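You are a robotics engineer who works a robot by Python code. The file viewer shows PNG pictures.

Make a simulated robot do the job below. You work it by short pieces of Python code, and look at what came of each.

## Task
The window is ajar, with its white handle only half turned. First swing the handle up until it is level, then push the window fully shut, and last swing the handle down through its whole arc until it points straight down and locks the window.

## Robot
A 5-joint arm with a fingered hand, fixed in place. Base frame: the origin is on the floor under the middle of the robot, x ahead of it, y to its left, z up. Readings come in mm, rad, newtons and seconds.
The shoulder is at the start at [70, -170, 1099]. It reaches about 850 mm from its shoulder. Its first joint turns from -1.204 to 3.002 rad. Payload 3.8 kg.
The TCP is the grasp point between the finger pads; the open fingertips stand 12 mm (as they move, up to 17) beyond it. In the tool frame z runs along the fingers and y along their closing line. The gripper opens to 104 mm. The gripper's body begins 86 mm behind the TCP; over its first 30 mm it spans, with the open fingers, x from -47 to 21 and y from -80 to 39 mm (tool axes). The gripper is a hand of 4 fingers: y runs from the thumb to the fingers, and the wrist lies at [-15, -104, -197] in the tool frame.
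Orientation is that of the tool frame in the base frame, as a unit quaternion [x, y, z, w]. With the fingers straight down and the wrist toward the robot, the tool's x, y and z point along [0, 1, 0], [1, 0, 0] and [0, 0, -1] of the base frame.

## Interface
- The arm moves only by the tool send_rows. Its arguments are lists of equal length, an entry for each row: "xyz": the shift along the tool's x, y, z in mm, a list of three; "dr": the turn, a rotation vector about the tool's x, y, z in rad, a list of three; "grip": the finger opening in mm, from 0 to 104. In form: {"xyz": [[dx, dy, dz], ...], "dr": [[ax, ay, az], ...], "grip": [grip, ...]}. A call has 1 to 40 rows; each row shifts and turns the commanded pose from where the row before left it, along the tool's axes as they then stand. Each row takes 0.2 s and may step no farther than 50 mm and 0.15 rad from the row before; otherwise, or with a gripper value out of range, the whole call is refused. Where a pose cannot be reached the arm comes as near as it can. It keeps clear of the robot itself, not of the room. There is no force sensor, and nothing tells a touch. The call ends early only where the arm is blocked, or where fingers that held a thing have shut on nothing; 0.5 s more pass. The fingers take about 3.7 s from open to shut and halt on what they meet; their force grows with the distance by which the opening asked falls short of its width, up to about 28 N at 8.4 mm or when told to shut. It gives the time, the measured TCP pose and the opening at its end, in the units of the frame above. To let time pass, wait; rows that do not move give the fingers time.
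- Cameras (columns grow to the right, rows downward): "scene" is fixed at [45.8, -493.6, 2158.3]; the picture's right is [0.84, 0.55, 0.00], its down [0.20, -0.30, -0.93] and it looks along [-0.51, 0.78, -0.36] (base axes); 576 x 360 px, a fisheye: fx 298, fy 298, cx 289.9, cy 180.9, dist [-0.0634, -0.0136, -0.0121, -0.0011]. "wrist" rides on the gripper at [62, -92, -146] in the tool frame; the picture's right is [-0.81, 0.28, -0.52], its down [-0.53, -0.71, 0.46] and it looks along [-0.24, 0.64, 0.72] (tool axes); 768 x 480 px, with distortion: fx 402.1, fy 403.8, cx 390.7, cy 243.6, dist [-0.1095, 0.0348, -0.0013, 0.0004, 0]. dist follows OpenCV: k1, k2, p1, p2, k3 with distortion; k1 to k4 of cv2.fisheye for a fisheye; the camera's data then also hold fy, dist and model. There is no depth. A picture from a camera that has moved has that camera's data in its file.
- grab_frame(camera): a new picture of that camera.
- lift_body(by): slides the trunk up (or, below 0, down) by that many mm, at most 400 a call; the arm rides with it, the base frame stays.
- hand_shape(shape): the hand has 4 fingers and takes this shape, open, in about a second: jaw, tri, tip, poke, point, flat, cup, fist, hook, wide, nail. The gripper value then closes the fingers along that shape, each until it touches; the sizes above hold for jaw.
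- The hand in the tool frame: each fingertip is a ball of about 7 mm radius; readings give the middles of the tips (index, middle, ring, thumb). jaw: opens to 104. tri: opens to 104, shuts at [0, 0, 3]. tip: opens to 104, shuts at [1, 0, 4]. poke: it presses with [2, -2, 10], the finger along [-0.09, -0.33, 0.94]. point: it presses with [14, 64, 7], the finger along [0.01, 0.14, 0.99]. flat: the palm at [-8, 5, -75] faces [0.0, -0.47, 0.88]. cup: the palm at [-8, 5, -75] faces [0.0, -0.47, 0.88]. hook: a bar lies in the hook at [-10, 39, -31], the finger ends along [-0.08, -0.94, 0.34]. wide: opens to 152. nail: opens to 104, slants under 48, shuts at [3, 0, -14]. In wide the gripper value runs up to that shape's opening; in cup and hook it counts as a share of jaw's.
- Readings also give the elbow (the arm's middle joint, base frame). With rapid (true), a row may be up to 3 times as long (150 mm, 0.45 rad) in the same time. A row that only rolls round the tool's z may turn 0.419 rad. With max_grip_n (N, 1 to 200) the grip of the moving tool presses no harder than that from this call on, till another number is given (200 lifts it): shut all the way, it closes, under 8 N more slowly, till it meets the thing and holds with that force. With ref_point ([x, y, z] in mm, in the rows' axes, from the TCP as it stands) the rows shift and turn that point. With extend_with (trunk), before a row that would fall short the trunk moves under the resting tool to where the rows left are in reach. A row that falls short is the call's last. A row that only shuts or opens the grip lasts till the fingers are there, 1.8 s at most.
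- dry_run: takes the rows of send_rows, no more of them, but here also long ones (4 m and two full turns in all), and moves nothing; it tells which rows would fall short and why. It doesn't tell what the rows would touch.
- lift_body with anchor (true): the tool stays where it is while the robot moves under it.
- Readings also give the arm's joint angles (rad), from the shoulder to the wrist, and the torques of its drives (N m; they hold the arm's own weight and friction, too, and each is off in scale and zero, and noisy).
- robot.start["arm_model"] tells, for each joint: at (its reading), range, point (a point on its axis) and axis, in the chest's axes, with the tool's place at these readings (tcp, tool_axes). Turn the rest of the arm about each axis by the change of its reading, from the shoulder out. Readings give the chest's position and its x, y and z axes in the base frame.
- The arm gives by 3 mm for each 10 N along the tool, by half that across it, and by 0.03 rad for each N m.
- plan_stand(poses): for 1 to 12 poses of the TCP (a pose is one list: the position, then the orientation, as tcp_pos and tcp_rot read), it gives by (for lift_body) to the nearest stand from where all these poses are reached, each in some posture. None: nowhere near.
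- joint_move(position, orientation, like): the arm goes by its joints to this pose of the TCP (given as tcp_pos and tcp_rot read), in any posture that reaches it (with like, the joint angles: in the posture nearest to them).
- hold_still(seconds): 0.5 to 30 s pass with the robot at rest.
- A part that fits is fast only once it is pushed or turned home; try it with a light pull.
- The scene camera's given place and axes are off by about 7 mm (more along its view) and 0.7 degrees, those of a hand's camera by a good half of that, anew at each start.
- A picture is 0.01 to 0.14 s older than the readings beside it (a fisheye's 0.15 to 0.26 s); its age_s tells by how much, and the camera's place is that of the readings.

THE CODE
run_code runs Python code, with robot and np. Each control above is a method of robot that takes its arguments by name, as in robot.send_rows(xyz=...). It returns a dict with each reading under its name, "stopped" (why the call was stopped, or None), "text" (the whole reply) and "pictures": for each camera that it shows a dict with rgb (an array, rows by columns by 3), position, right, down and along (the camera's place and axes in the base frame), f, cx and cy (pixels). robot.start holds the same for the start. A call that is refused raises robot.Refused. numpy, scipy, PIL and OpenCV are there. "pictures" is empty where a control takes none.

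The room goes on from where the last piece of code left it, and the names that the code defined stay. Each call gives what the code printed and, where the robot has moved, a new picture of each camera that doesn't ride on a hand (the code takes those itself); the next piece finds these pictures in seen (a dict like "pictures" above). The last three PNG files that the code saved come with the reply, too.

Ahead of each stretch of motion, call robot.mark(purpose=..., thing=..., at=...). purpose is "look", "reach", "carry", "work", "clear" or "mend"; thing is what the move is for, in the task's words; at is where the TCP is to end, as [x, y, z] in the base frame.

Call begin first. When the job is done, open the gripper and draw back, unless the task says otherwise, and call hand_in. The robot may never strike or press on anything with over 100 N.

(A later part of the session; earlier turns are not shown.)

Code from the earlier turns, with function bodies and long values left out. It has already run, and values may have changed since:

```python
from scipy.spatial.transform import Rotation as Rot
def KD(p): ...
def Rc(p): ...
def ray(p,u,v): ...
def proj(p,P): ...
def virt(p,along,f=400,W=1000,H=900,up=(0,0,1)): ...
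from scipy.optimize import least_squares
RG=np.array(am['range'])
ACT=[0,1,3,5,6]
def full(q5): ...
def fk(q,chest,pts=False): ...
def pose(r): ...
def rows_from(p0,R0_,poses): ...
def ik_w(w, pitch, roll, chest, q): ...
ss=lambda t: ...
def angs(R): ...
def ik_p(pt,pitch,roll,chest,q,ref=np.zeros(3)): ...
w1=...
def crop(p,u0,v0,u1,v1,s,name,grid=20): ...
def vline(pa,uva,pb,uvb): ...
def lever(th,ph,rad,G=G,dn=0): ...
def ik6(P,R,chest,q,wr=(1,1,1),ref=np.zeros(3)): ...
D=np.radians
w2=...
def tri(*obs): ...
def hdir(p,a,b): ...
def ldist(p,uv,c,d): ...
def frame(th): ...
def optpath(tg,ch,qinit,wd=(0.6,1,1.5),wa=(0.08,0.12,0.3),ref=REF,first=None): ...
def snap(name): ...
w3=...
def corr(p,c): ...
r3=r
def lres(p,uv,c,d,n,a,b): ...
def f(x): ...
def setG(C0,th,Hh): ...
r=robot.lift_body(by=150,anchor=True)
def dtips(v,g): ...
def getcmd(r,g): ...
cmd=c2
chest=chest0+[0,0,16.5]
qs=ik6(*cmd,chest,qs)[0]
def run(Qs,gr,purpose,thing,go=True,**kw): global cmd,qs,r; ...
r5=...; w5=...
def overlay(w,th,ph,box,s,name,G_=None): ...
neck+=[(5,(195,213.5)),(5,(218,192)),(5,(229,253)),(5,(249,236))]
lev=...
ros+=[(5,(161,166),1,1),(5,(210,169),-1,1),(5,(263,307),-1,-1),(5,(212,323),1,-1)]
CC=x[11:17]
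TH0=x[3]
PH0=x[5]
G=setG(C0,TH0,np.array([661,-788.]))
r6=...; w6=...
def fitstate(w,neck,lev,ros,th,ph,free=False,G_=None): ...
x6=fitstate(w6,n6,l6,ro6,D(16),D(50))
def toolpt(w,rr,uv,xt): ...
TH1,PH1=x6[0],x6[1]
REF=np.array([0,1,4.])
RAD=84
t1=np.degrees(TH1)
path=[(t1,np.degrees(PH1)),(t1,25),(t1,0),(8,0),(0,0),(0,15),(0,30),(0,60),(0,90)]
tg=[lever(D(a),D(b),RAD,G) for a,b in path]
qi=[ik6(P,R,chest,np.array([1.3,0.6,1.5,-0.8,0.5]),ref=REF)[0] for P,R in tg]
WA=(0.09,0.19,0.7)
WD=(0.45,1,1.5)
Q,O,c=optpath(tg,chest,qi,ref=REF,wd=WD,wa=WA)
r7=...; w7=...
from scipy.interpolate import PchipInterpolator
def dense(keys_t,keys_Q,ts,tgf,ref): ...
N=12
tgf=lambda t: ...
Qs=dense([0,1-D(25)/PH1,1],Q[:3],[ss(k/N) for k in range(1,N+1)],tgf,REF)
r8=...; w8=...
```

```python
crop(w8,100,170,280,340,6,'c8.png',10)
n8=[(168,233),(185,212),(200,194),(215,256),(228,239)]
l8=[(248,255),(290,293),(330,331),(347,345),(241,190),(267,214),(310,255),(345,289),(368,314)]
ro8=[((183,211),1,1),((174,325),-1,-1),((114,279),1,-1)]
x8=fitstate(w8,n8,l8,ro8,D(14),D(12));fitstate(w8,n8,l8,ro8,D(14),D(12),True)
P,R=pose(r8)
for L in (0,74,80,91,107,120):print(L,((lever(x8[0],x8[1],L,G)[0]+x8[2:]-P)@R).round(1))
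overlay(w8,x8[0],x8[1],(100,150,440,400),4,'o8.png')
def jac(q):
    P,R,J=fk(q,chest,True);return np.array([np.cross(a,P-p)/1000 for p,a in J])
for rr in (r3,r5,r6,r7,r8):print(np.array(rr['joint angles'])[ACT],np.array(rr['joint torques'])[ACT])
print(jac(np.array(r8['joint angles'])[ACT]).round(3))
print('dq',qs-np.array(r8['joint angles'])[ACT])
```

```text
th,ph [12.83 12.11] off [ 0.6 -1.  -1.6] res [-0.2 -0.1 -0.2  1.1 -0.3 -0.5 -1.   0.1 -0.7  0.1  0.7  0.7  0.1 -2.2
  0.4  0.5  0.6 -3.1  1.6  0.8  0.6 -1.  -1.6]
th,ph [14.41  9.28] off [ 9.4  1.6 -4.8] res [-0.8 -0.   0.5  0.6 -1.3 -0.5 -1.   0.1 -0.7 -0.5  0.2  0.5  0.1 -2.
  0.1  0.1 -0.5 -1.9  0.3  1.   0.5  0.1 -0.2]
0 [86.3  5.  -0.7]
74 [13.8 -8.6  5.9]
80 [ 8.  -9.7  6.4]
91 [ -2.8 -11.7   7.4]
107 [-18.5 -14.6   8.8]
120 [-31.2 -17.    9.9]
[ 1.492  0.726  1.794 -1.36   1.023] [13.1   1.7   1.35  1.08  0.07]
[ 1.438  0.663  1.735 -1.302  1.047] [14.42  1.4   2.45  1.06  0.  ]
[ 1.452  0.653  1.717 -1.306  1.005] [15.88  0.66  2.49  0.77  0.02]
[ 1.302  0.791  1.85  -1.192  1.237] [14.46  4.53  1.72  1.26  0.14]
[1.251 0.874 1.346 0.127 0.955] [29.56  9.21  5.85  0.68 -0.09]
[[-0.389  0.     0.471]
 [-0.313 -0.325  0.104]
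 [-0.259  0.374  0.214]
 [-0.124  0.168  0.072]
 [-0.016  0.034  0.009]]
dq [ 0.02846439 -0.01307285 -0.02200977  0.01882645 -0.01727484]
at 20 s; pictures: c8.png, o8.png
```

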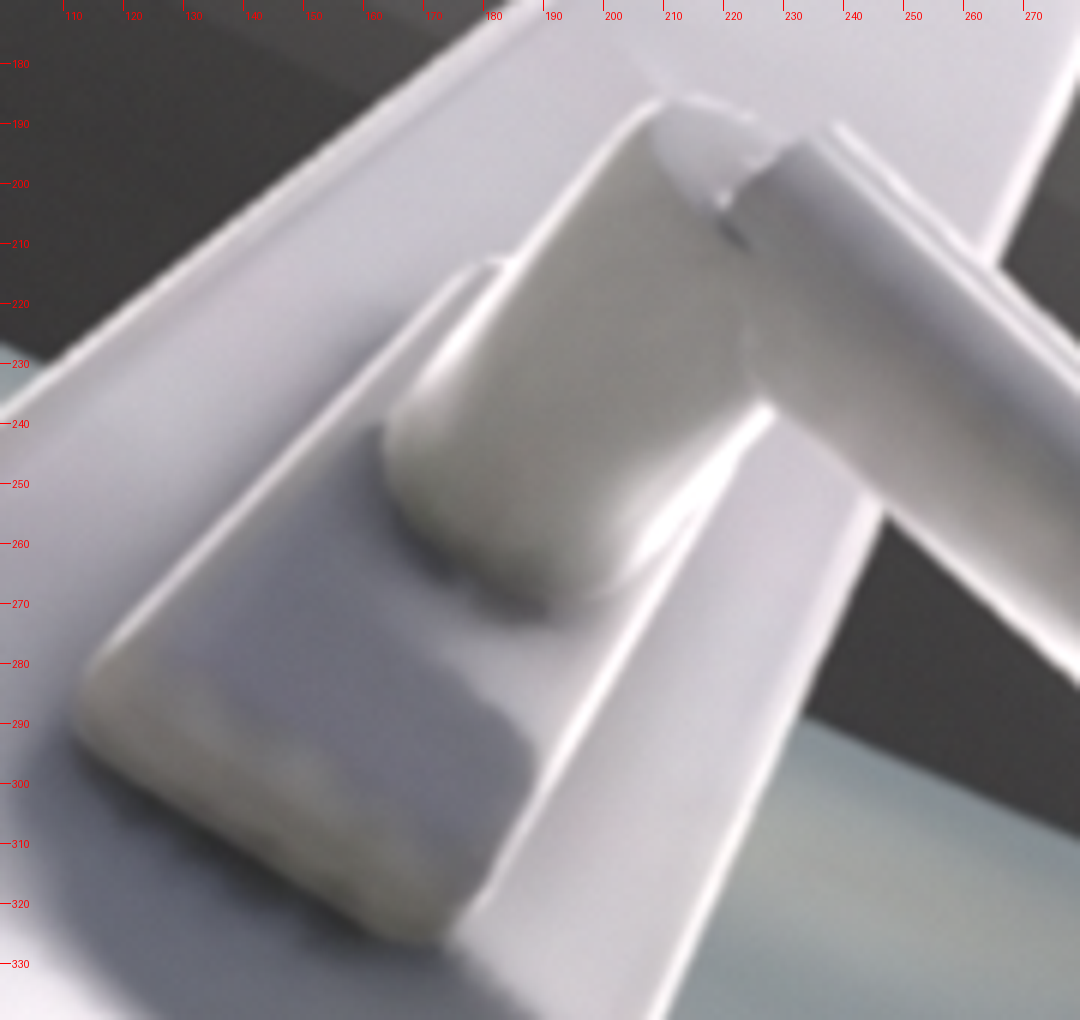

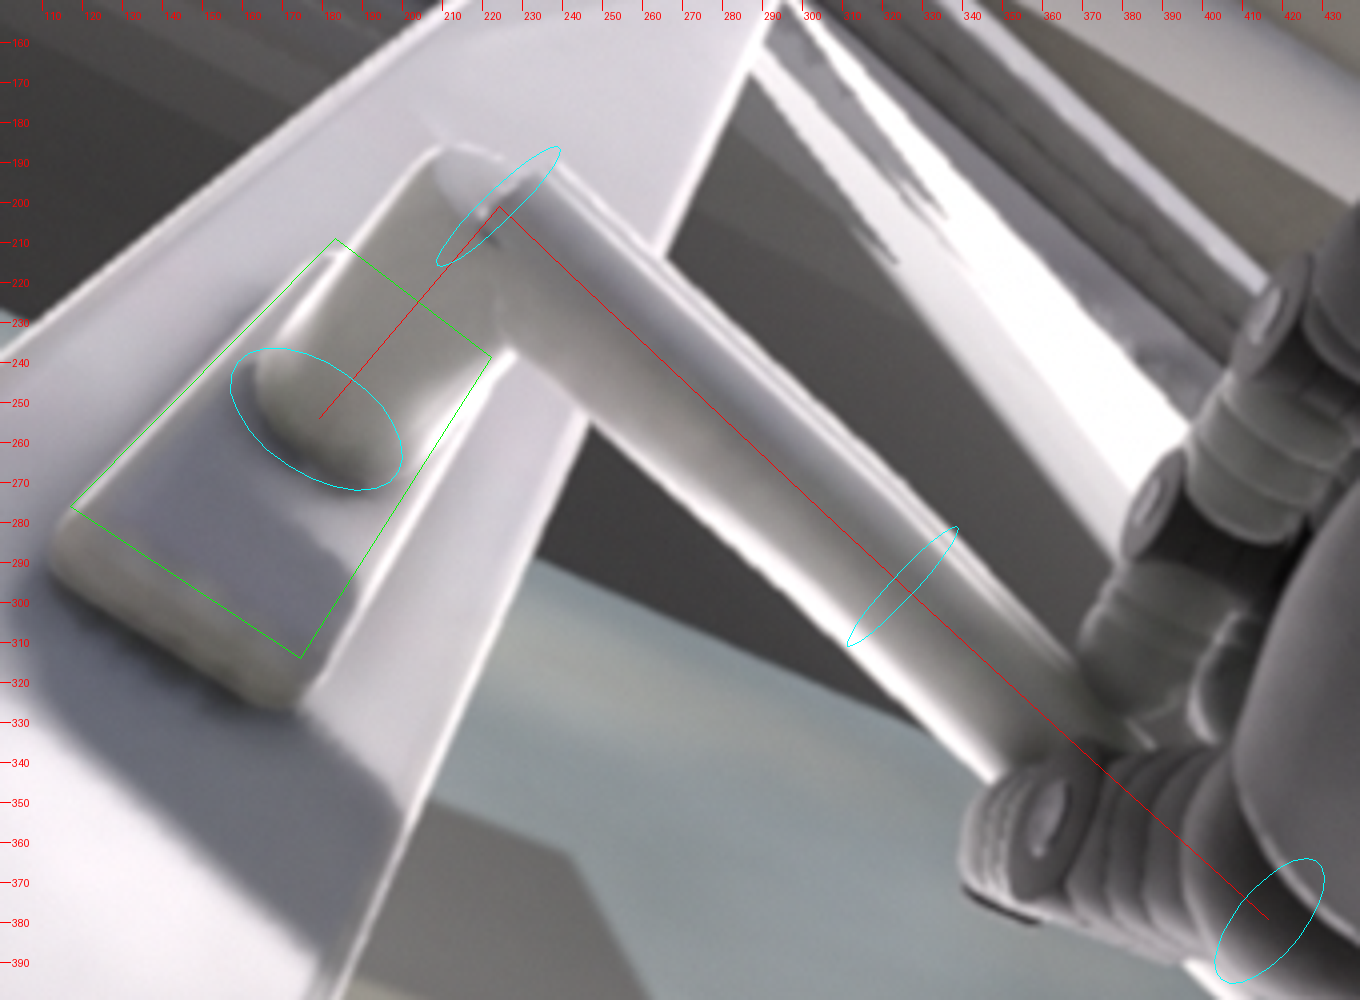

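```python
Pc,Rcmd=cmd
Qs=[];q=qs.copy();N=5
for k in range(1,N+1):
    t=ss(k/N)
    q,e,o=ik6(Pc+np.array([0,-1.5,18])*t,Rcmd,chest,q,wr=(1,1,1.5));Qs.append(q);print(q.round(2),e,o.round(1))
def tips(rr):
    P,R=pose(rr);return (P+np.array(rr['fingertips'])@R.T).round(1)
print(tips(r8))
if run(Qs,5.5,'work','window handle'):
    w9=snap('w9');r9=r;print(tips(r9))
    overlay(w9,x8[0],0,(100,150,440,400),4,'o9.png')
```

```text
[1.29 0.86 1.32 0.14 0.93] 0.00013753080654838826 [-0.2 -0.2  0.1]
[1.3  0.84 1.31 0.14 0.92] 0.00044840163014209315 [-0.7 -0.6  0.2]
[1.32 0.83 1.3  0.14 0.9 ] 0.0007899359667009832 [-1.3 -1.1  0.3]
[1.34 0.82 1.29 0.14 0.88] 0.0010532933541235257 [-1.8 -1.5  0.5]
[1.35 0.82 1.28 0.14 0.88] 0.0011579524335036087 [-1.9 -1.6  0.5]
[[ 545.5 -492.8 1501.7]
 [ 543.5 -510.8 1505.8]
 [ 543.3 -527.5 1508.2]
 [ 561.8 -489.2 1485.5]]
max step 5.3 0.013
every row is in reach
fingertips at the last pose, as now bent (base frame): [[537.0, -497.0, 1532.0], [536.0, -513.0, 1535.0], [534.0, -531.0, 1536.0], [554.0, -492.0, 1516.0]]
time_s: 22.2
tcp_pos: [536.7, -501.9, 1533.2]
tcp_rot: [0.361, 0.295, 0.656, 0.594]
opening: 5.6
shape: jaw
fingertips: [[6.3, 10.6, 5.4], [-11.3, 9.8, 3.5], [-28.1, 10.3, -0.4], [-0.5, -10.2, 3.2]]
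joint angles: [1.344, 0.817, 0.0, 1.29, 0.0, 0.136, 0.881]
joint torques: [12.09, 2.65, -0.61, 3.86, 0.01, 0.11, 0.05]
elbow: [304.7, -418.4, 1094.2]
joints allow a turn about the tool's z of: [0.0, 0.0]
trunk travel left (down, up): [-569.0, 371.0]
chest position: [-0.3, -0.8, 1117.2]
chest axes: [[1.0, 0.0001, 0.0006], [-0.0001, 1.0, 0.0002], [-0.0006, -0.0002, 1.0]]
stopped in row 5: the held thing left the tool; the commanded pose is now the measured one
meas-cmd [-1.1 -0.3  0.6] [-0.04  0.22  0.22]
[[ 534.9 -497.2 1545.7]
 [ 534.4 -514.4 1541.8]
 [ 531.5 -531.  1537.9]
 [ 545.1 -501.3 1526.6]]
at 22 s; pictures: scene, w9.png, o9.png
```

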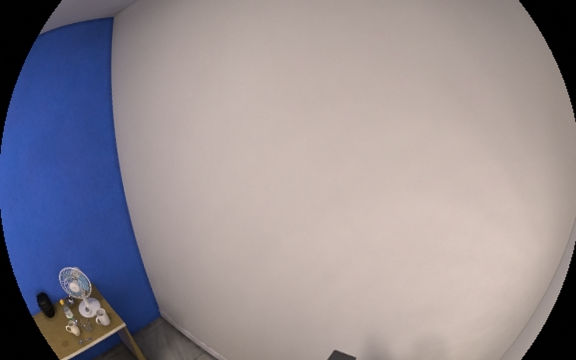

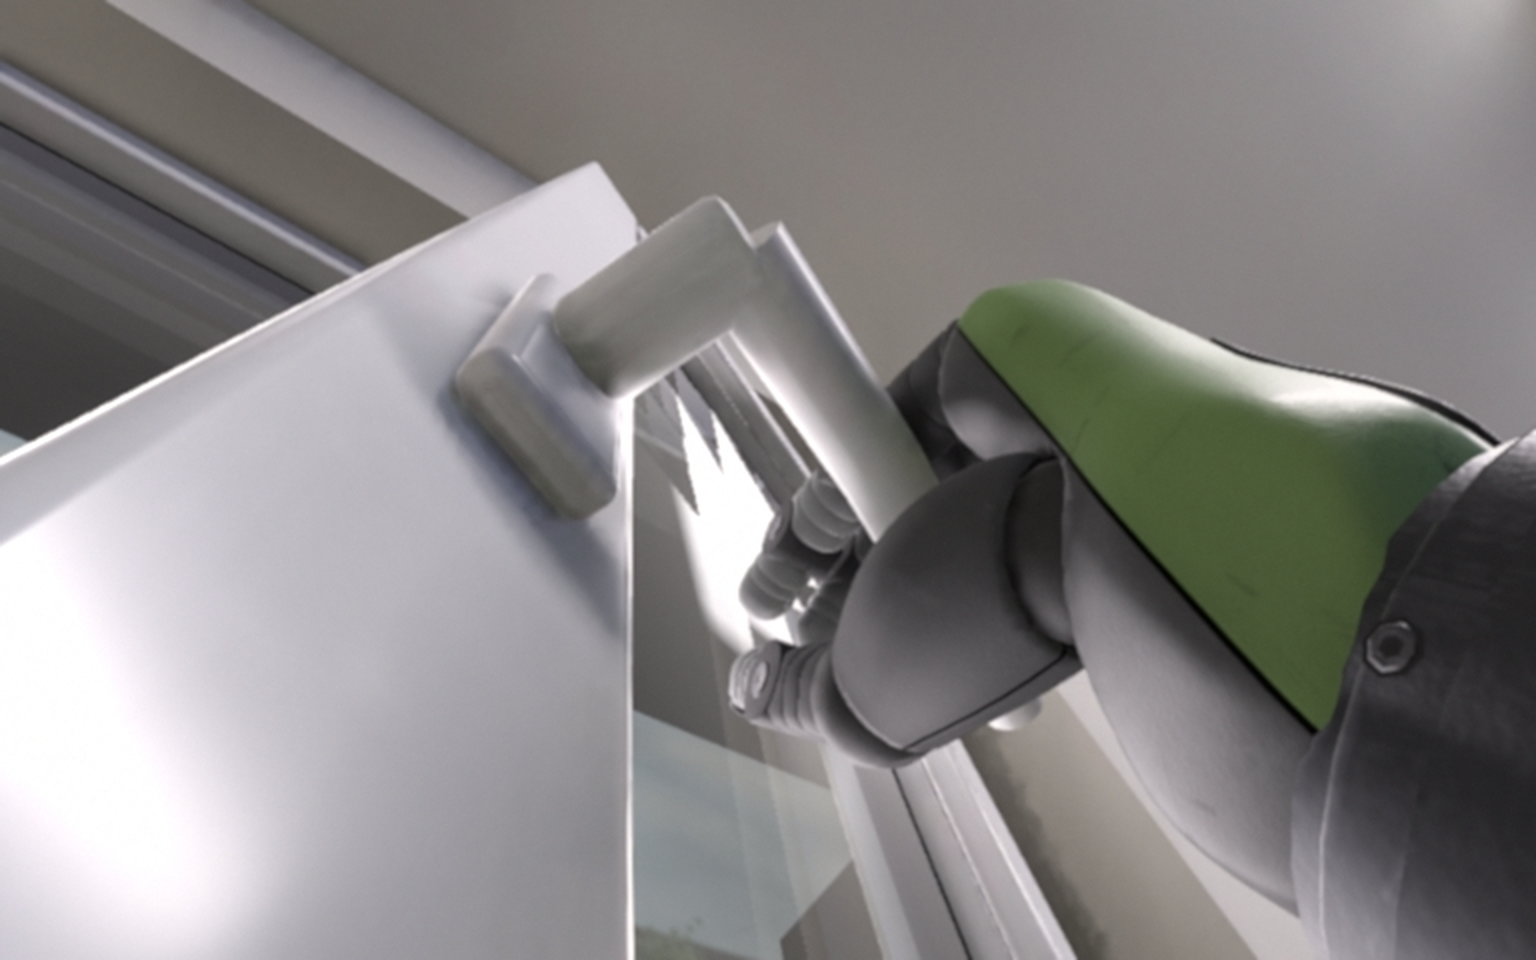

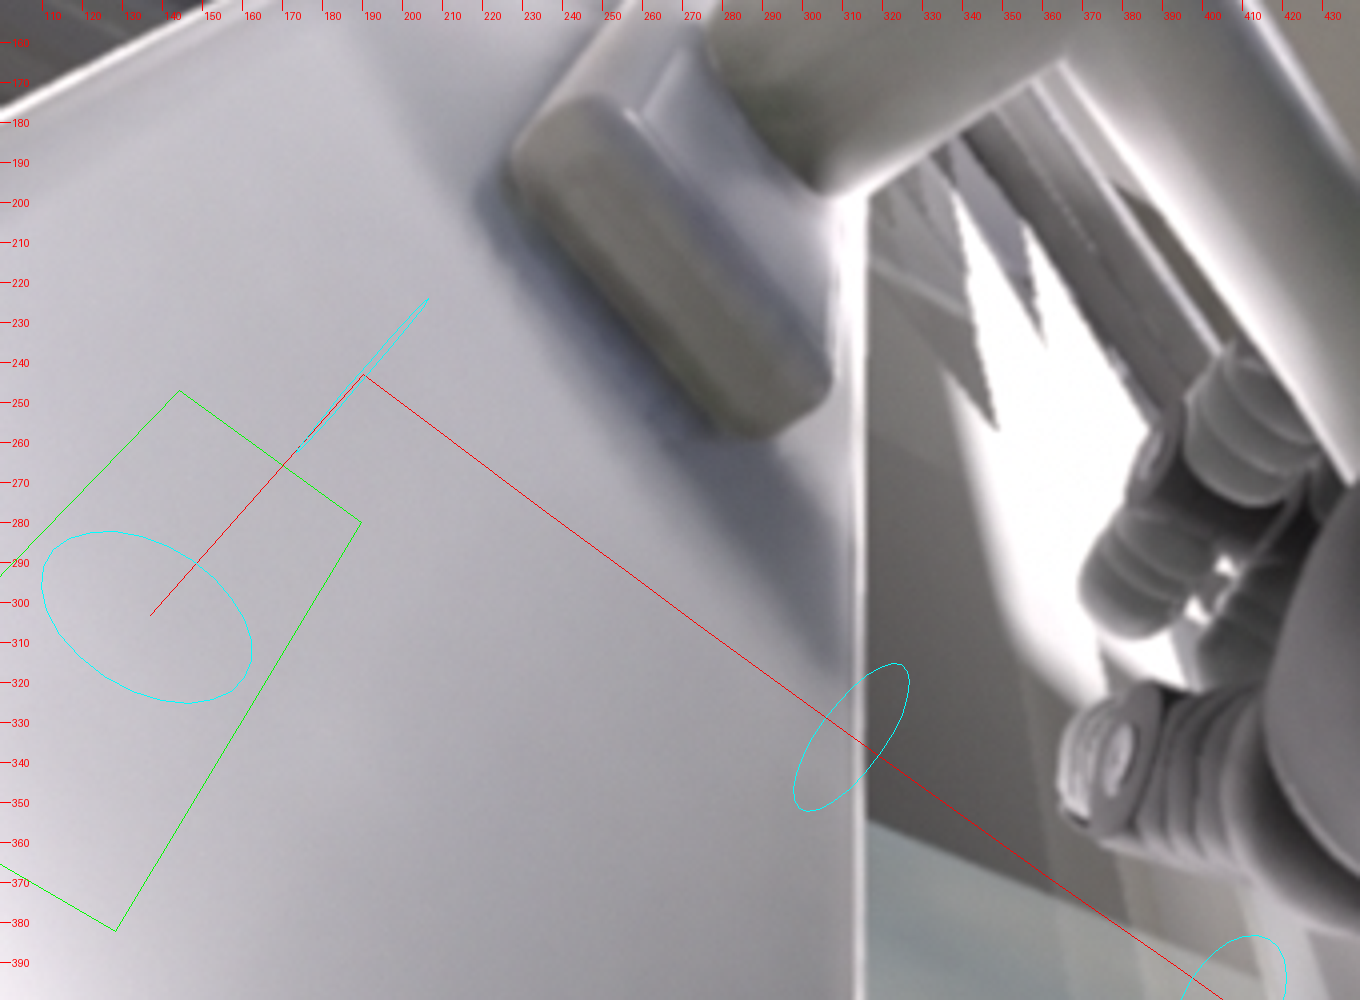

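```python
crop(w9,215,85,475,275,5,'c9.png',10)
crop(w9,470,330,550,390,10,'c9b.png',10)
n9=[(282,149),(316,125.5),(350,101),(316,197.5),(340,181),(364,164)]
l9=[(366,166),(400,217),(437,271),(391,110),(420,157),(444,195),(468,240)]
ro9=[((277,136),1,1),((258,174),1,-1),((308,243),-1,-1)]
x9=fitstate(w9,n9,l9,ro9,D(22),D(5));x9f=fitstate(w9,n9,l9,ro9,D(22),D(5),True)
P,R=pose(r9)
for xx in (x9,x9f):
    for L in (0,60,80,100,120):print(L,((lever(xx[0],xx[1],L,G)[0]+xx[2:]-P)@R).round(1),proj(corr(w9,CC),lever(xx[0],xx[1],L,G)[0]+xx[2:]).round())
overlay(w9,x9[0],x9[1],(200,80,560,400),4,'o9.png')
print(w9['position'])
```

```text
th,ph [ 24.22 175.21] off [ 1.1 -2.3  2.3] res [-0.9 -0.9 -0.2 -0.4 -0.6 -1.3  0.7  0.6 -0.4 -1.6 -0.6  0.8 -0.4  0.8
 -0.3 -3.3  0.1 -0.4  0.7  1.1 -2.3  2.3]
th,ph [ 23.77 180.71] off [-1.  -4.2  6.5] res [-0.1 -0.3  0.3 -0.  -0.1 -0.6  0.3  0.4 -0.3 -0.   0.3  1.1 -0.8  1.5
  0.1 -1.7  0.   0.3 -0.8 -0.  -0.2  0.3]
0 [ 55.8  21.8 -67.2] [[371. 124.]]
60 [110.1  25.  -92.5] [[263. -48.]]
80 [ 128.2   26.1 -100.9] [[ 216. -122.]]
100 [ 146.3   27.2 -109.4] [[ 156. -221.]]
120 [ 164.4   28.3 -117.8] [[  52. -398.]]
0 [ 55.9  25.  -64.3] [[370. 125.]]
60 [111.3  32.7 -86.1] [[266. -36.]]
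80 [129.8  35.2 -93.3] [[ 224. -101.]]
100 [ 148.2   37.8 -100.6] [[ 175. -178.]]
120 [ 166.7   40.3 -107.9] [[ 107. -289.]]
[ 465.6 -422.6 1382.1]
at 22 s; pictures: c9.png, c9b.png, o9.png
```

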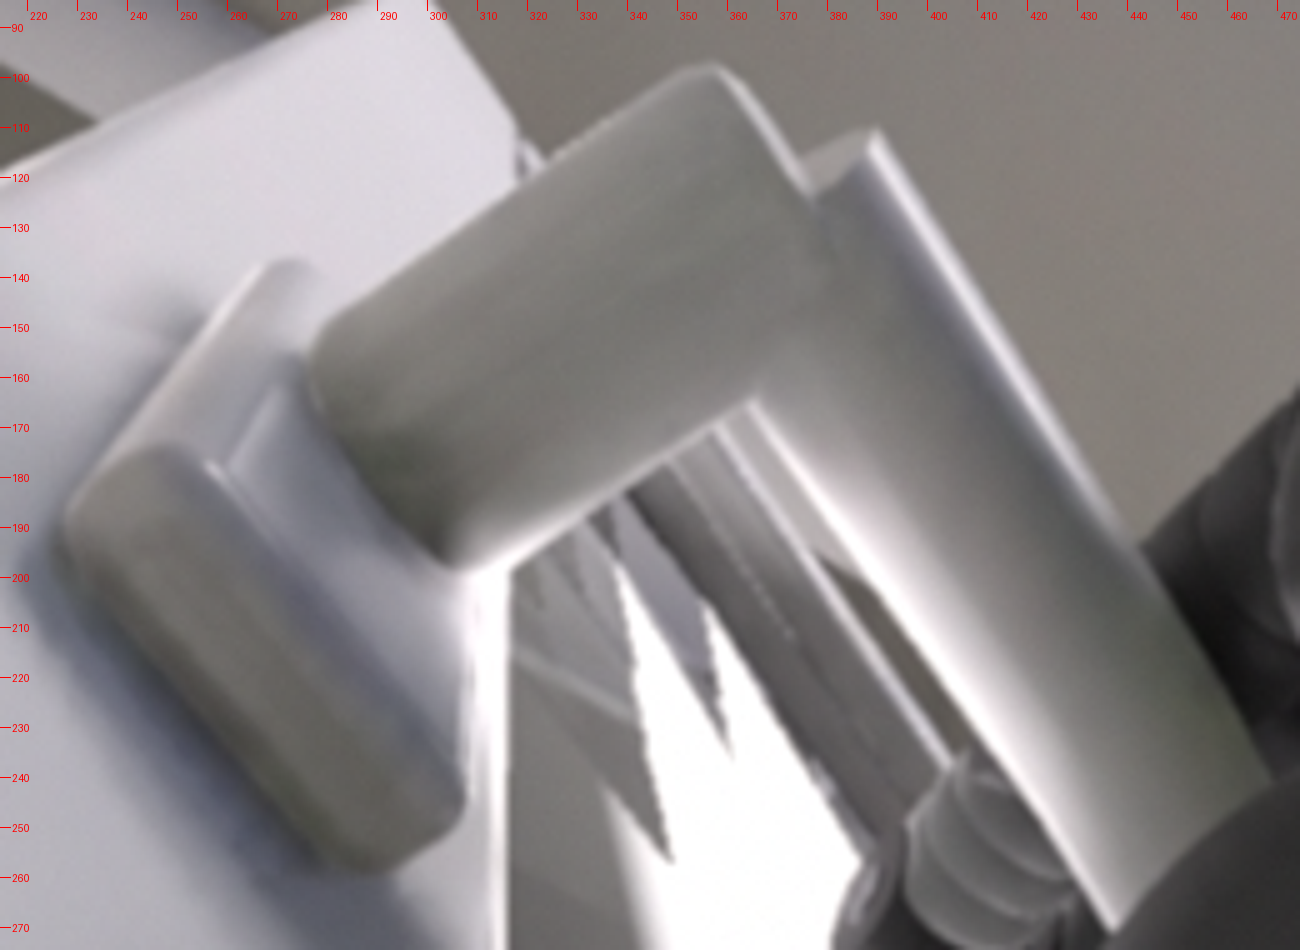

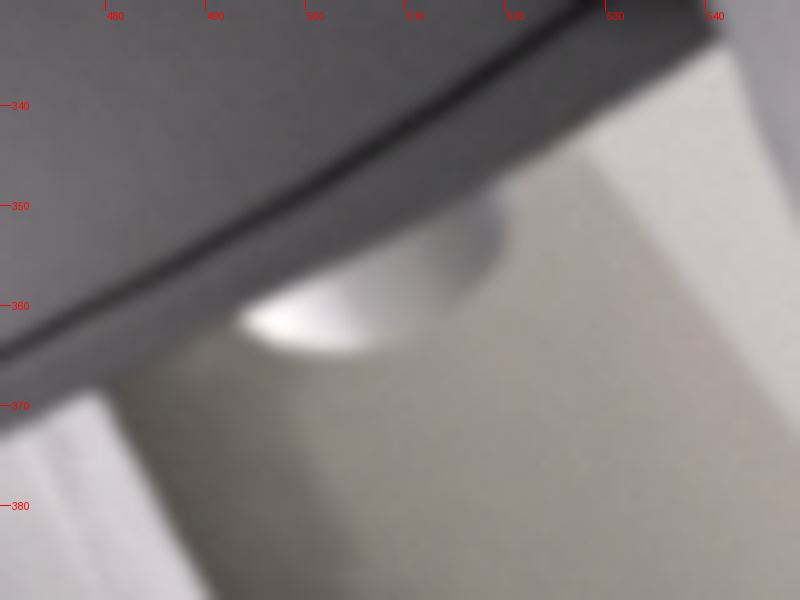

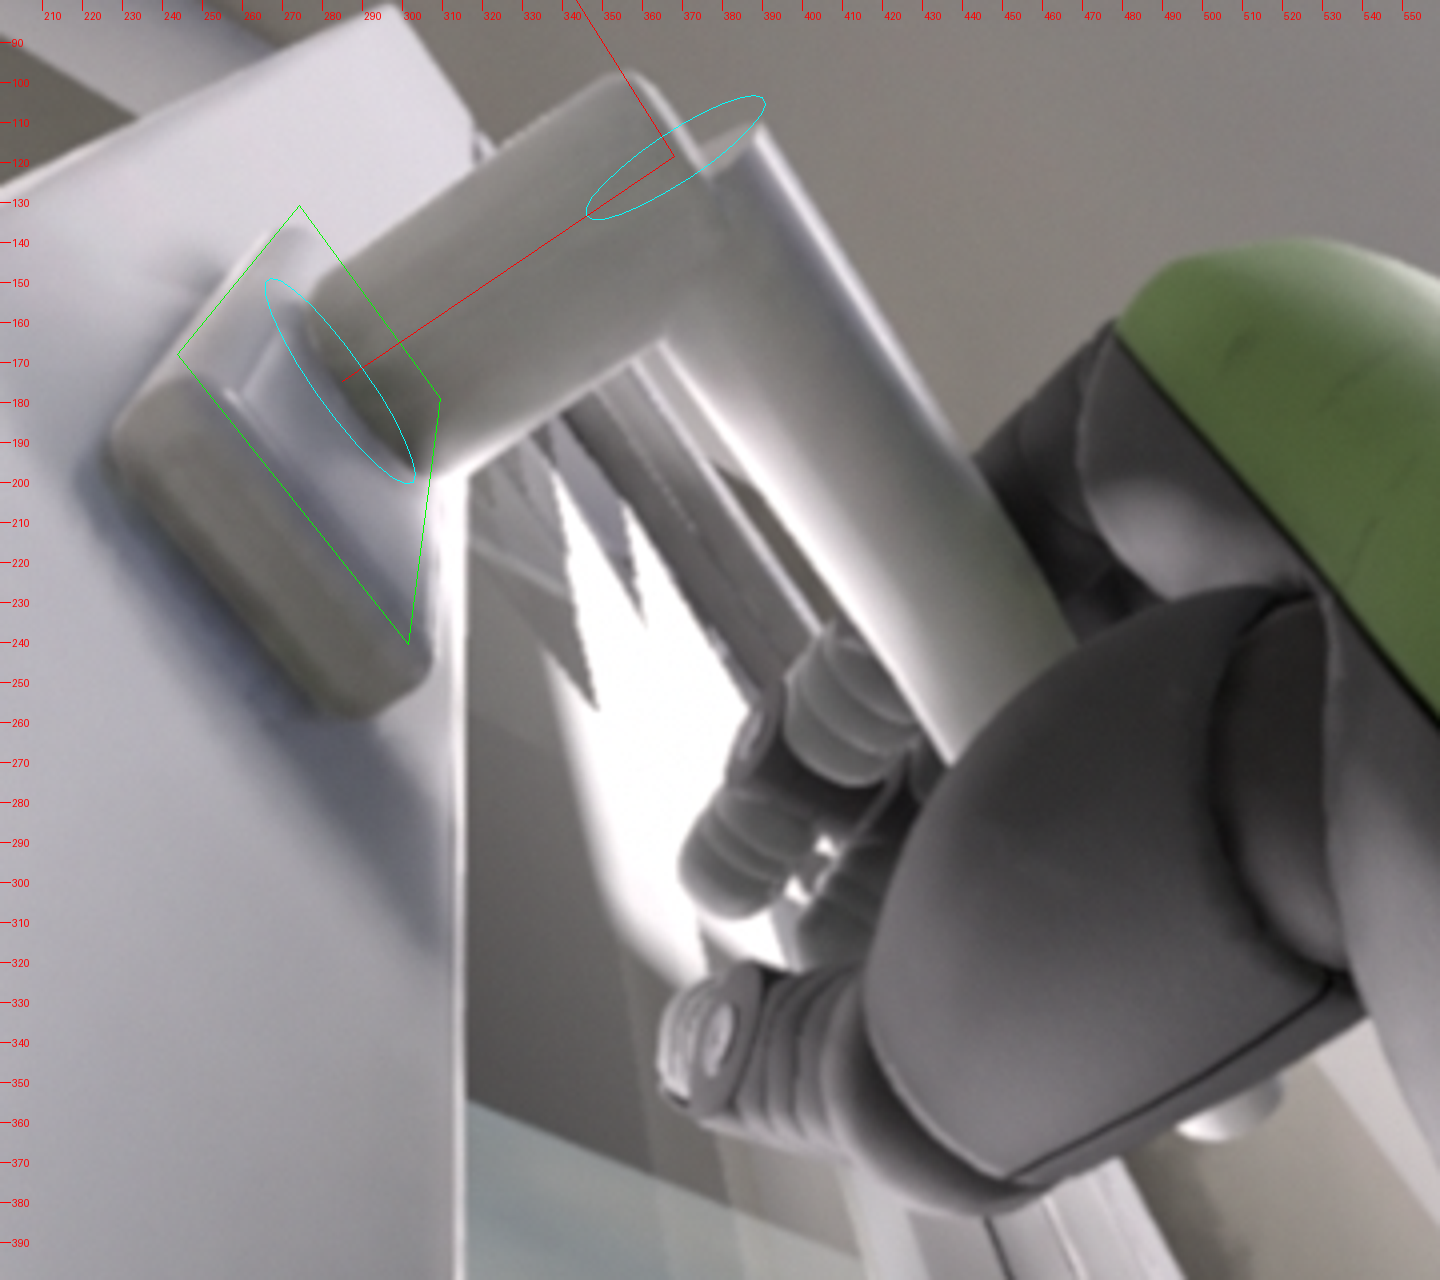

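```python
def rimd(w,th,ph,off,L,uvs,rad=6.5):
    c,Rl=lever(th,ph,L,G);c=c+off
    ts=np.linspace(0,2*np.pi,200);uv=proj(corr(w,CC),np.array([c+rad*(np.cos(t)*Rl[:,1]+np.sin(t)*Rl[:,2]) for t in ts]))
    a=proj(corr(w,CC),np.array([c,c+10*Rl[:,0]]));dv=a[0]-a[1];dv/=np.linalg.norm(dv)
    return round((uv@dv).max()-(np.array(uvs)@dv).max(),1),a[0].round()
x3=fitstate(w3,[uv for k,uv in neck if k==3],[uv for k,uv in lev if k==3],[(uv,i,j) for k,uv,i,j in ros if k==3],TH0,PH0)
for L in (116,118,120,122):print(L,rimd(w3,x3[0],x3[1],x3[2:],L,[(362,429),(368,426),(372,422),(375,418)]))
for nm,xx in (('tied',x9),('free',x9f)):
    for ph in (-6,-3,0,3,6,9,12):print(nm,ph,rimd(w9,xx[0],D(ph),xx[2:],119,[(504,365),(511,363),(516,360),(520,354)]))
for ph in (6,9,12,15):print('w8',ph,rimd(w8,x8[0],D(ph),x8[2:],119,[(409,401),(413,400)]))
crop(w8,380,370,440,415,12,'c8b.png',10)
```

```text
th,ph [12.39 49.92] off [-0.2  0.6 -0.3] res [ 0.5  0.9  0.1 -0.1 -0.1  0.5  1.7  0.9 -1.9  1.3  0.   0.   0.1 -0.5
 -1.8 -0.4 -0.5 -0.4 -0.8 -0.5  1.4 -1.  -0.2  0.6 -0.3]
116 (np.float64(-7.4), array([362., 411.]))
118 (np.float64(-4.4), array([364., 413.]))
120 (np.float64(-1.4), array([367., 415.]))
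122 (np.float64(1.6), array([369., 416.]))
tied -6 (np.float64(-27.5), array([496., 328.]))
tied -3 (np.float64(-18.0), array([501., 336.]))
tied 0 (np.float64(-8.4), array([507., 344.]))
tied 3 (np.float64(1.2), array([512., 352.]))
tied 6 (np.float64(10.9), array([517., 360.]))
tied 9 (np.float64(20.5), array([522., 368.]))
tied 12 (np.float64(30.1), array([528., 376.]))
free -6 (np.float64(-32.7), array([494., 323.]))
free -3 (np.float64(-23.5), array([499., 331.]))
free 0 (np.float64(-14.2), array([505., 339.]))
free 3 (np.float64(-5.0), array([510., 346.]))
free 6 (np.float64(4.2), array([515., 354.]))
free 9 (np.float64(13.4), array([520., 362.]))
free 12 (np.float64(22.6), array([525., 369.]))
w8 6 (np.float64(-12.8), array([416., 366.]))
w8 9 (np.float64(-7.8), array([417., 374.]))
w8 12 (np.float64(-2.9), array([417., 382.]))
w8 15 (np.float64(1.9), array([417., 390.]))
at 22 s; pictures: c8b.png
```

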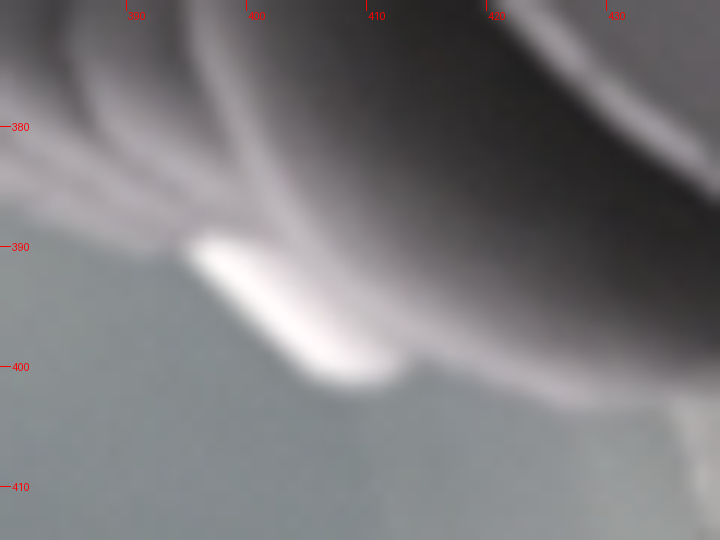

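```python
def sashc(th,X):
    c,_=lever(th,0,0,G);n,s=frame(th);v=np.array(X)-c
    return np.stack([-(v@s),v[...,2],v@n],-1)   # lateral (to the hinge), up, depth
def onplane(w,uv,th,axis,val):
    p=corr(w,CC);a=sashc(th,p['position']);b=sashc(th,p['position']+ray(p,*uv))-a
    return (a+b*(val-a[axis])/b[axis]).round(1)
def vl_sash(obs):
    A=[];B=[]
    for w,uv,th in obs:
        p=corr(w,CC);a=sashc(th,p['position']);b=sashc(th,p['position']+ray(p,*uv))-a
        m=np.array([b[2],-b[0]]);m/=np.linalg.norm(m);A.append(m);B.append(m@a[[0,2]])
    s=np.linalg.lstsq(np.array(A),np.array(B),rcond=None)[0];return s.round(1),(np.array(A)@s-B).round(1)
TH9=x9[0]
print('rail inner edge',vl_sash([(w2,(346,211),TH0),(w3,(130,125),TH0),(w3,(222,396),TH0),(w5,(290,333),TH0),(w6,(360,400),TH1),(w7,(305,400),TH1),(w8,(187,400),x8[0]),(w9,(316,380),TH9)]))
print('rail outer edge',vl_sash([(w2,(310,250),TH0),(w1,(705,148),TH0),(w8,(110,229),x8[0]),(w9,(100,176),TH9)]))
for face in (42,45):
    a=onplane(w2,(395.5,35),TH0,2,face);print(face,a,'gasket',onplane(w2,(384,48),TH0,0,a[0]),onplane(w2,(384,48),TH0,1,a[1]))
print('cam',sashc(TH9,corr(w9,CC)['position']).round(),'tips',sashc(TH9,tips(r9)).round())
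print('sash top dir w8',hdir(corr(w8,CC),(292,101),(415,217)),'lintel',hdir(corr(w8,CC),(133,0),(452,178)),hdir(corr(w8,CC),(0,29),(212,146)))
print('w9 lintel',hdir(corr(w9,CC),(0,62),(155,146)))
P,R=pose(r9)
for L in (0,54,72,90,120):print(L,((lever(TH9,D(1.5),L,G)[0]+x9[2:]-P)@R).round(1))
print(np.degrees(Rot.from_matrix(lever(TH9,0,0,G)[1].T@R).as_rotvec()))
```

```text
rail inner edge (array([32. , 46.1]), array([ 0.3,  2. ,  0.9,  0.8, -0.2, -0.1, -1.7, -2.1]))
rail outer edge (array([-28.1,  43.2]), array([-1. ,  0.9,  0.8, -0.5]))
42 [303.4 521.4  42. ] gasket [303.4 517.1  74.8] [307.  521.4  76.5]
45 [310.8 530.3  45. ] gasket [310.8 526.   78.2] [314.4 530.3  79.9]
cam [ -20. -141.    4.] tips [[ 77.  28.  41.]
 [ 92.  24.  34.]
 [106.  20.  24.]
 [ 85.   9.  49.]]
sash top dir w8 12.596687083606156 lintel -2.570347793774969 0.12651376062366612
w9 lintel -0.2906138526698904
0 [ 55.8  21.8 -67.2]
54 [  6.1  14.1 -47.7]
72 [-10.5  11.5 -41.2]
90 [-27.1   8.9 -34.7]
120 [-54.8   4.6 -23.9]
[-3.56275598e+01 -2.36739998e+01  3.15656891e-02]
at 22 s; pictures: none, as the robot has not moved
```

```python
cmd=getcmd(r9,5.5);print(cmd[0]-pose(r9)[0],np.degrees(Rot.from_matrix(pose(r9)[1].T@cmd[1]).as_rotvec()))
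qs,e,o=ik6(*cmd,chest,np.array(r9['joint angles'])[ACT]);print(qs,e,o)
hand=dict(idx=((6,10,5),7),mid=((-11,10,4),7),ring=((-28,10,0),7),dip=((7,15,-13),8),pip=((9,27,-36),9),th=((0,-10,3),7),ip=((0,-22,-19),9),mcp=((2,-40,-52),13),cam=((62,-92,-146),28),wr=((-15,-104,-197),45))
def clear(q,th):
    P,R=fk(q,chest);out={}
    for k,(p,rad) in hand.items():
        l,u,d=sashc(th,P+R@np.array(p,float))
        out[k]=round(min(78-d,np.hypot(max(l-31,0),max(44-d,0)) if l>-35 else np.hypot(l+35,max(44-d,0)), 63-d if l<31 else 999)-rad)
    return out
NEST=np.array([6,9,-60.]);MID=np.array([6,3,-27.])
keys=[(16,0,78,np.array([6,11,-57.])),(8,0,90,NEST),(0,0,90,NEST),(0,15,90,NEST),(0,30,90,NEST),(0,46,90,NEST),(0,62,90,MID),(0,76,90,MID),(0,92,90,MID)]
def solve(th,ph,rad,ref,q,tgt=(-15,-16,0),wr=(0.45,1,2.5)):
    P,R=lever(th,ph,rad,G)
    def f(q):
        p,rr=fk(q,chest);return np.r_[(p+rr@ref-P)*10,(np.degrees(Rot.from_matrix(R.T@rr).as_rotvec())-tgt)*wr]
    s=least_squares(f,q,bounds=(RG[ACT,0]+.02,RG[ACT,1]-.02));rr=fk(s.x,chest)[1]
    return s.x,np.degrees(Rot.from_matrix(R.T@rr).as_rotvec()),(-R[:,0]@rr)
q=qs.copy();print(clear(q,TH9))
for th,ph,rad,ref in keys:
    q,o,dl=solve(D(th),D(ph),rad,ref,q);print(th,ph,q.round(2),o.round(),dl.round(2),clear(q,D(th)),fk(q,chest,True)[2][2][0].round())
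```

```text
[ 0.77138386  0.71259336 -0.60014149] [-0.06241619  0.0081036  -0.13191056]
[1.3463847  0.81555291 1.28404704 0.14243771 0.88007306] 6.505729547307187e-06 [ 0.01081178  0.00923478 -0.0064376 ]
{'idx': 29, 'mid': 36, 'ring': 45, 'dip': 33, 'pip': 39, 'th': 21, 'ip': 29, 'mcp': 25, 'cam': 6, 'wr': 49}
16 0 [1.52 0.65 0.96 0.36 0.62] [-39. -21.   1.] [-0.93 -0.1   0.34] {'idx': 26, 'mid': 33, 'ring': 41, 'dip': 41, 'pip': 54, 'th': 17, 'ip': 23, 'mcp': 31, 'cam': -3, 'wr': 40} [ 341. -376. 1131.]
8 0 [1.62 0.57 0.78 0.37 0.34] [-34. -24.   2.] [-0.91 -0.09  0.4 ] {'idx': 23, 'mid': 30, 'ring': 40, 'dip': 38, 'pip': 60, 'th': 16, 'ip': 24, 'mcp': 34, 'cam': 3, 'wr': 53} [ 353. -354. 1160.]
0 0 [1.68 0.52 0.7  0.24 0.12] [-24. -25.   2.] [-0.91 -0.06  0.41] {'idx': 18, 'mid': 25, 'ring': 35, 'dip': 33, 'pip': 55, 'th': 14, 'ip': 25, 'mcp': 41, 'cam': 25, 'wr': 79} [ 360. -337. 1178.]
0 15 [ 1.54  0.55  1.04 -0.28  0.4 ] [-12. -15.  -0.] [-0.97 -0.03  0.26] {'idx': 10, 'mid': 15, 'ring': 23, 'dip': 26, 'pip': 49, 'th': 9, 'ip': 26, 'mcp': 45, 'cam': 63, 'wr': 112} [ 361. -346. 1138.]
0 30 [ 1.52  0.54  1.22 -0.72  0.6 ] [  0. -13.  -0.] [-0.98 -0.01  0.22] {'idx': 8, 'mid': 12, 'ring': 20, 'dip': 24, 'pip': 45, 'th': 11, 'ip': 30, 'mcp': 33, 'cam': 88, 'wr': 138} [ 363. -343. 1130.]
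0 46 [ 1.53  0.5   1.3  -1.05  0.8 ] [  8. -12.  -0.] [-0.98  0.01  0.21] {'idx': 8, 'mid': 12, 'ring': 20, 'dip': 23, 'pip': 38, 'th': 14, 'ip': 9, 'mcp': 31, 'cam': 103, 'wr': 152} [ 368. -333. 1134.]
0 62 [ 1.57  0.49  1.41 -1.36  1.02] [ 11. -12.  -0.] [-0.98  0.02  0.21] {'idx': 12, 'mid': 22, 'ring': 33, 'dip': 27, 'pip': 48, 'th': 12, 'ip': 33, 'mcp': 64, 'cam': 138, 'wr': 187} [ 370. -330. 1145.]
0 76 [ 1.61  0.45  1.4  -1.53  1.21] [ 14. -13.  -0.] [-0.97  0.02  0.23] {'idx': 5, 'mid': 10, 'ring': 18, 'dip': 20, 'pip': 39, 'th': 13, 'ip': 35, 'mcp': 66, 'cam': 141, 'wr': 190} [ 375. -316. 1158.]
0 92 [ 1.67  0.4   1.37 -1.69  1.44] [ 15. -14.  -0.] [-0.97  0.03  0.25] {'idx': 5, 'mid': 10, 'ring': 18, 'dip': 20, 'pip': 36, 'th': 14, 'ip': 36, 'mcp': 67, 'cam': 140, 'wr': 192} [ 379. -300. 1177.]
at 22 s; pictures: scene
```

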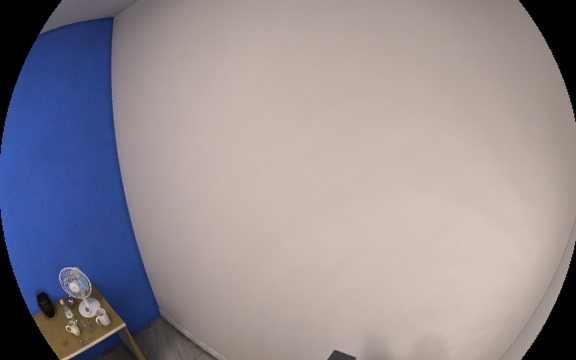

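```python
def solve(th,ph,rad,ref,q,tgt=(-15,-16,0),wr=(0.45,1,2.5),cmin=12):
    P,R=lever(th,ph,rad,G)
    def f(q):
        p,rr=fk(q,chest);cd=sashc(th,p+rr@np.array([62,-92,-146.]))[2]
        return np.r_[(p+rr@ref-P)*10,(np.degrees(Rot.from_matrix(R.T@rr).as_rotvec())-tgt)*wr,3*max(0,cd-(44-28-cmin))]
    s=least_squares(f,q,bounds=(RG[ACT,0]+.02,RG[ACT,1]-.02));rr=fk(s.x,chest)[1]
    return s.x,np.degrees(Rot.from_matrix(R.T@rr).as_rotvec()),(-R[:,0]@rr)
NEST=np.array([6,9,-57.5])
ref0=(lever(TH9,D(1),54,G)[0]-cmd[0])@cmd[1];print(ref0)
o0=np.degrees(Rot.from_matrix(lever(TH9,D(1),0,G)[1].T@cmd[1]).as_rotvec())
N=13;q=qs.copy();Qs=[]
for k in range(1,N+1):
    t=ss(k/N);th=TH9+(D(3.5)-TH9)*t;u=min(1,t*1.3)
    q,o,dl=solve(th,D(1-t),54+36*t,ref0+(NEST-ref0)*u,q,tgt=o0+(np.array([-15,-16,0])-o0)*t,cmin=6+8*min(1,3*t));Qs.append(q)
    print(round(np.degrees(th),1),q.round(2),o.round(),fk(q,chest)[0].round(),clear(q,th))
run(Qs,5.5,'work','window',go=False)
```

```text
[  7.55218077  14.04021022 -49.97914087]
23.9 [1.35 0.81 1.28 0.13 0.87] [-36. -24.  -1.] [ 540. -501. 1533.] {'idx': 29, 'mid': 36, 'ring': 45, 'dip': 34, 'pip': 39, 'th': 21, 'ip': 29, 'mcp': 25, 'cam': 6, 'wr': 49}
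22.9 [1.36 0.8  1.28 0.11 0.84] [-35. -24.  -0.] [ 546. -501. 1532.] {'idx': 28, 'mid': 36, 'ring': 45, 'dip': 36, 'pip': 40, 'th': 21, 'ip': 29, 'mcp': 26, 'cam': 7, 'wr': 50}
21.4 [1.37 0.77 1.27 0.08 0.79] [-34. -24.   1.] [ 554. -501. 1532.] {'idx': 28, 'mid': 35, 'ring': 45, 'dip': 38, 'pip': 41, 'th': 21, 'ip': 29, 'mcp': 28, 'cam': 8, 'wr': 52}
19.5 [1.38 0.75 1.26 0.05 0.72] [-32. -25.   2.] [ 566. -501. 1531.] {'idx': 27, 'mid': 35, 'ring': 44, 'dip': 42, 'pip': 43, 'th': 20, 'ip': 29, 'mcp': 31, 'cam': 10, 'wr': 56}
17.4 [1.41 0.72 1.25 0.01 0.64] [-30. -26.   3.] [ 579. -502. 1530.] {'idx': 26, 'mid': 34, 'ring': 44, 'dip': 41, 'pip': 46, 'th': 20, 'ip': 29, 'mcp': 34, 'cam': 13, 'wr': 60}
15.1 [1.44 0.68 1.19 0.03 0.56] [-30. -27.   2.] [ 592. -503. 1531.] {'idx': 25, 'mid': 33, 'ring': 43, 'dip': 40, 'pip': 48, 'th': 20, 'ip': 29, 'mcp': 39, 'cam': 13, 'wr': 62}
12.7 [1.47 0.65 1.11 0.08 0.48] [-30. -26.   2.] [ 606. -504. 1533.] {'idx': 24, 'mid': 32, 'ring': 42, 'dip': 39, 'pip': 51, 'th': 19, 'ip': 28, 'mcp': 40, 'cam': 13, 'wr': 62}
10.3 [1.51 0.62 1.03 0.13 0.41] [-30. -26.   2.] [ 619. -506. 1534.] {'idx': 24, 'mid': 31, 'ring': 41, 'dip': 39, 'pip': 54, 'th': 18, 'ip': 27, 'mcp': 39, 'cam': 14, 'wr': 63}
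8.2 [1.55 0.59 0.95 0.19 0.35] [-30. -25.   2.] [ 631. -508. 1536.] {'idx': 23, 'mid': 30, 'ring': 40, 'dip': 38, 'pip': 57, 'th': 17, 'ip': 26, 'mcp': 39, 'cam': 14, 'wr': 64}
6.3 [1.58 0.57 0.87 0.25 0.3 ] [-30. -25.   2.] [ 640. -510. 1536.] {'idx': 23, 'mid': 30, 'ring': 40, 'dip': 38, 'pip': 59, 'th': 17, 'ip': 26, 'mcp': 38, 'cam': 14, 'wr': 64}
4.8 [1.62 0.56 0.8  0.29 0.26] [-30. -24.   1.] [ 648. -511. 1536.] {'idx': 23, 'mid': 30, 'ring': 40, 'dip': 38, 'pip': 60, 'th': 17, 'ip': 26, 'mcp': 38, 'cam': 14, 'wr': 65}
3.8 [1.63 0.55 0.76 0.31 0.23] [-29. -24.   2.] [ 653. -513. 1536.] {'idx': 22, 'mid': 30, 'ring': 40, 'dip': 38, 'pip': 60, 'th': 17, 'ip': 26, 'mcp': 39, 'cam': 15, 'wr': 67}
3.5 [1.64 0.55 0.76 0.3  0.22] [-29. -25.   2.] [ 655. -514. 1535.] {'idx': 22, 'mid': 30, 'ring': 39, 'dip': 37, 'pip': 59, 'th': 17, 'ip': 26, 'mcp': 39, 'cam': 16, 'wr': 68}
max step 13.8 0.066
every row is in reach
fingertips at the last pose, as now bent (base frame): [[656.0, -509.0, 1548.0], [650.0, -525.0, 1545.0], [641.0, -539.0, 1540.0], [662.0, -515.0, 1528.0]]
at 22 s; pictures: scene
```

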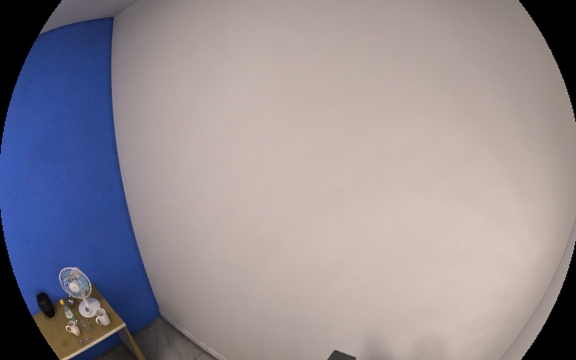

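```python
if run(Qs,5.5,'work','window'):
    w10=snap('w10');r10=r
    overlay(w10,D(3.5),0,(20,10,480,350),3,'o10.png')
```

```text
max step 13.8 0.066
every row is in reach
fingertips at the last pose, as now bent (base frame): [[656.0, -509.0, 1548.0], [650.0, -525.0, 1545.0], [641.0, -539.0, 1540.0], [662.0, -515.0, 1528.0]]
time_s: 25.3
tcp_pos: [654.4, -512.1, 1534.7]
tcp_rot: [0.453, 0.251, 0.52, 0.679]
opening: 5.8
shape: jaw
fingertips: [[5.8, 9.9, 4.0], [-11.3, 9.8, 3.5], [-28.1, 10.3, -0.4], [-0.5, -10.2, 3.2]]
joint angles: [1.637, 0.545, 0.0, 0.757, 0.0, 0.3, 0.222]
joint torques: [17.59, -0.65, -0.6, 4.52, -0.07, 0.29, -0.03]
elbow: [357.1, -343.4, 1165.0]
joints allow a turn about the tool's z of: [0.0, 0.0]
trunk travel left (down, up): [-569.0, 371.0]
chest position: [-0.2, -0.6, 1117.1]
chest axes: [[1.0, 0.0, 0.0006], [0.0, 1.0, 0.0], [-0.0006, 0.0, 1.0]]
meas-cmd [-0.4  1.5 -0.8] [-0.06  0.05  0.06]
at 25 s; pictures: scene, w10.png, o10.png
```

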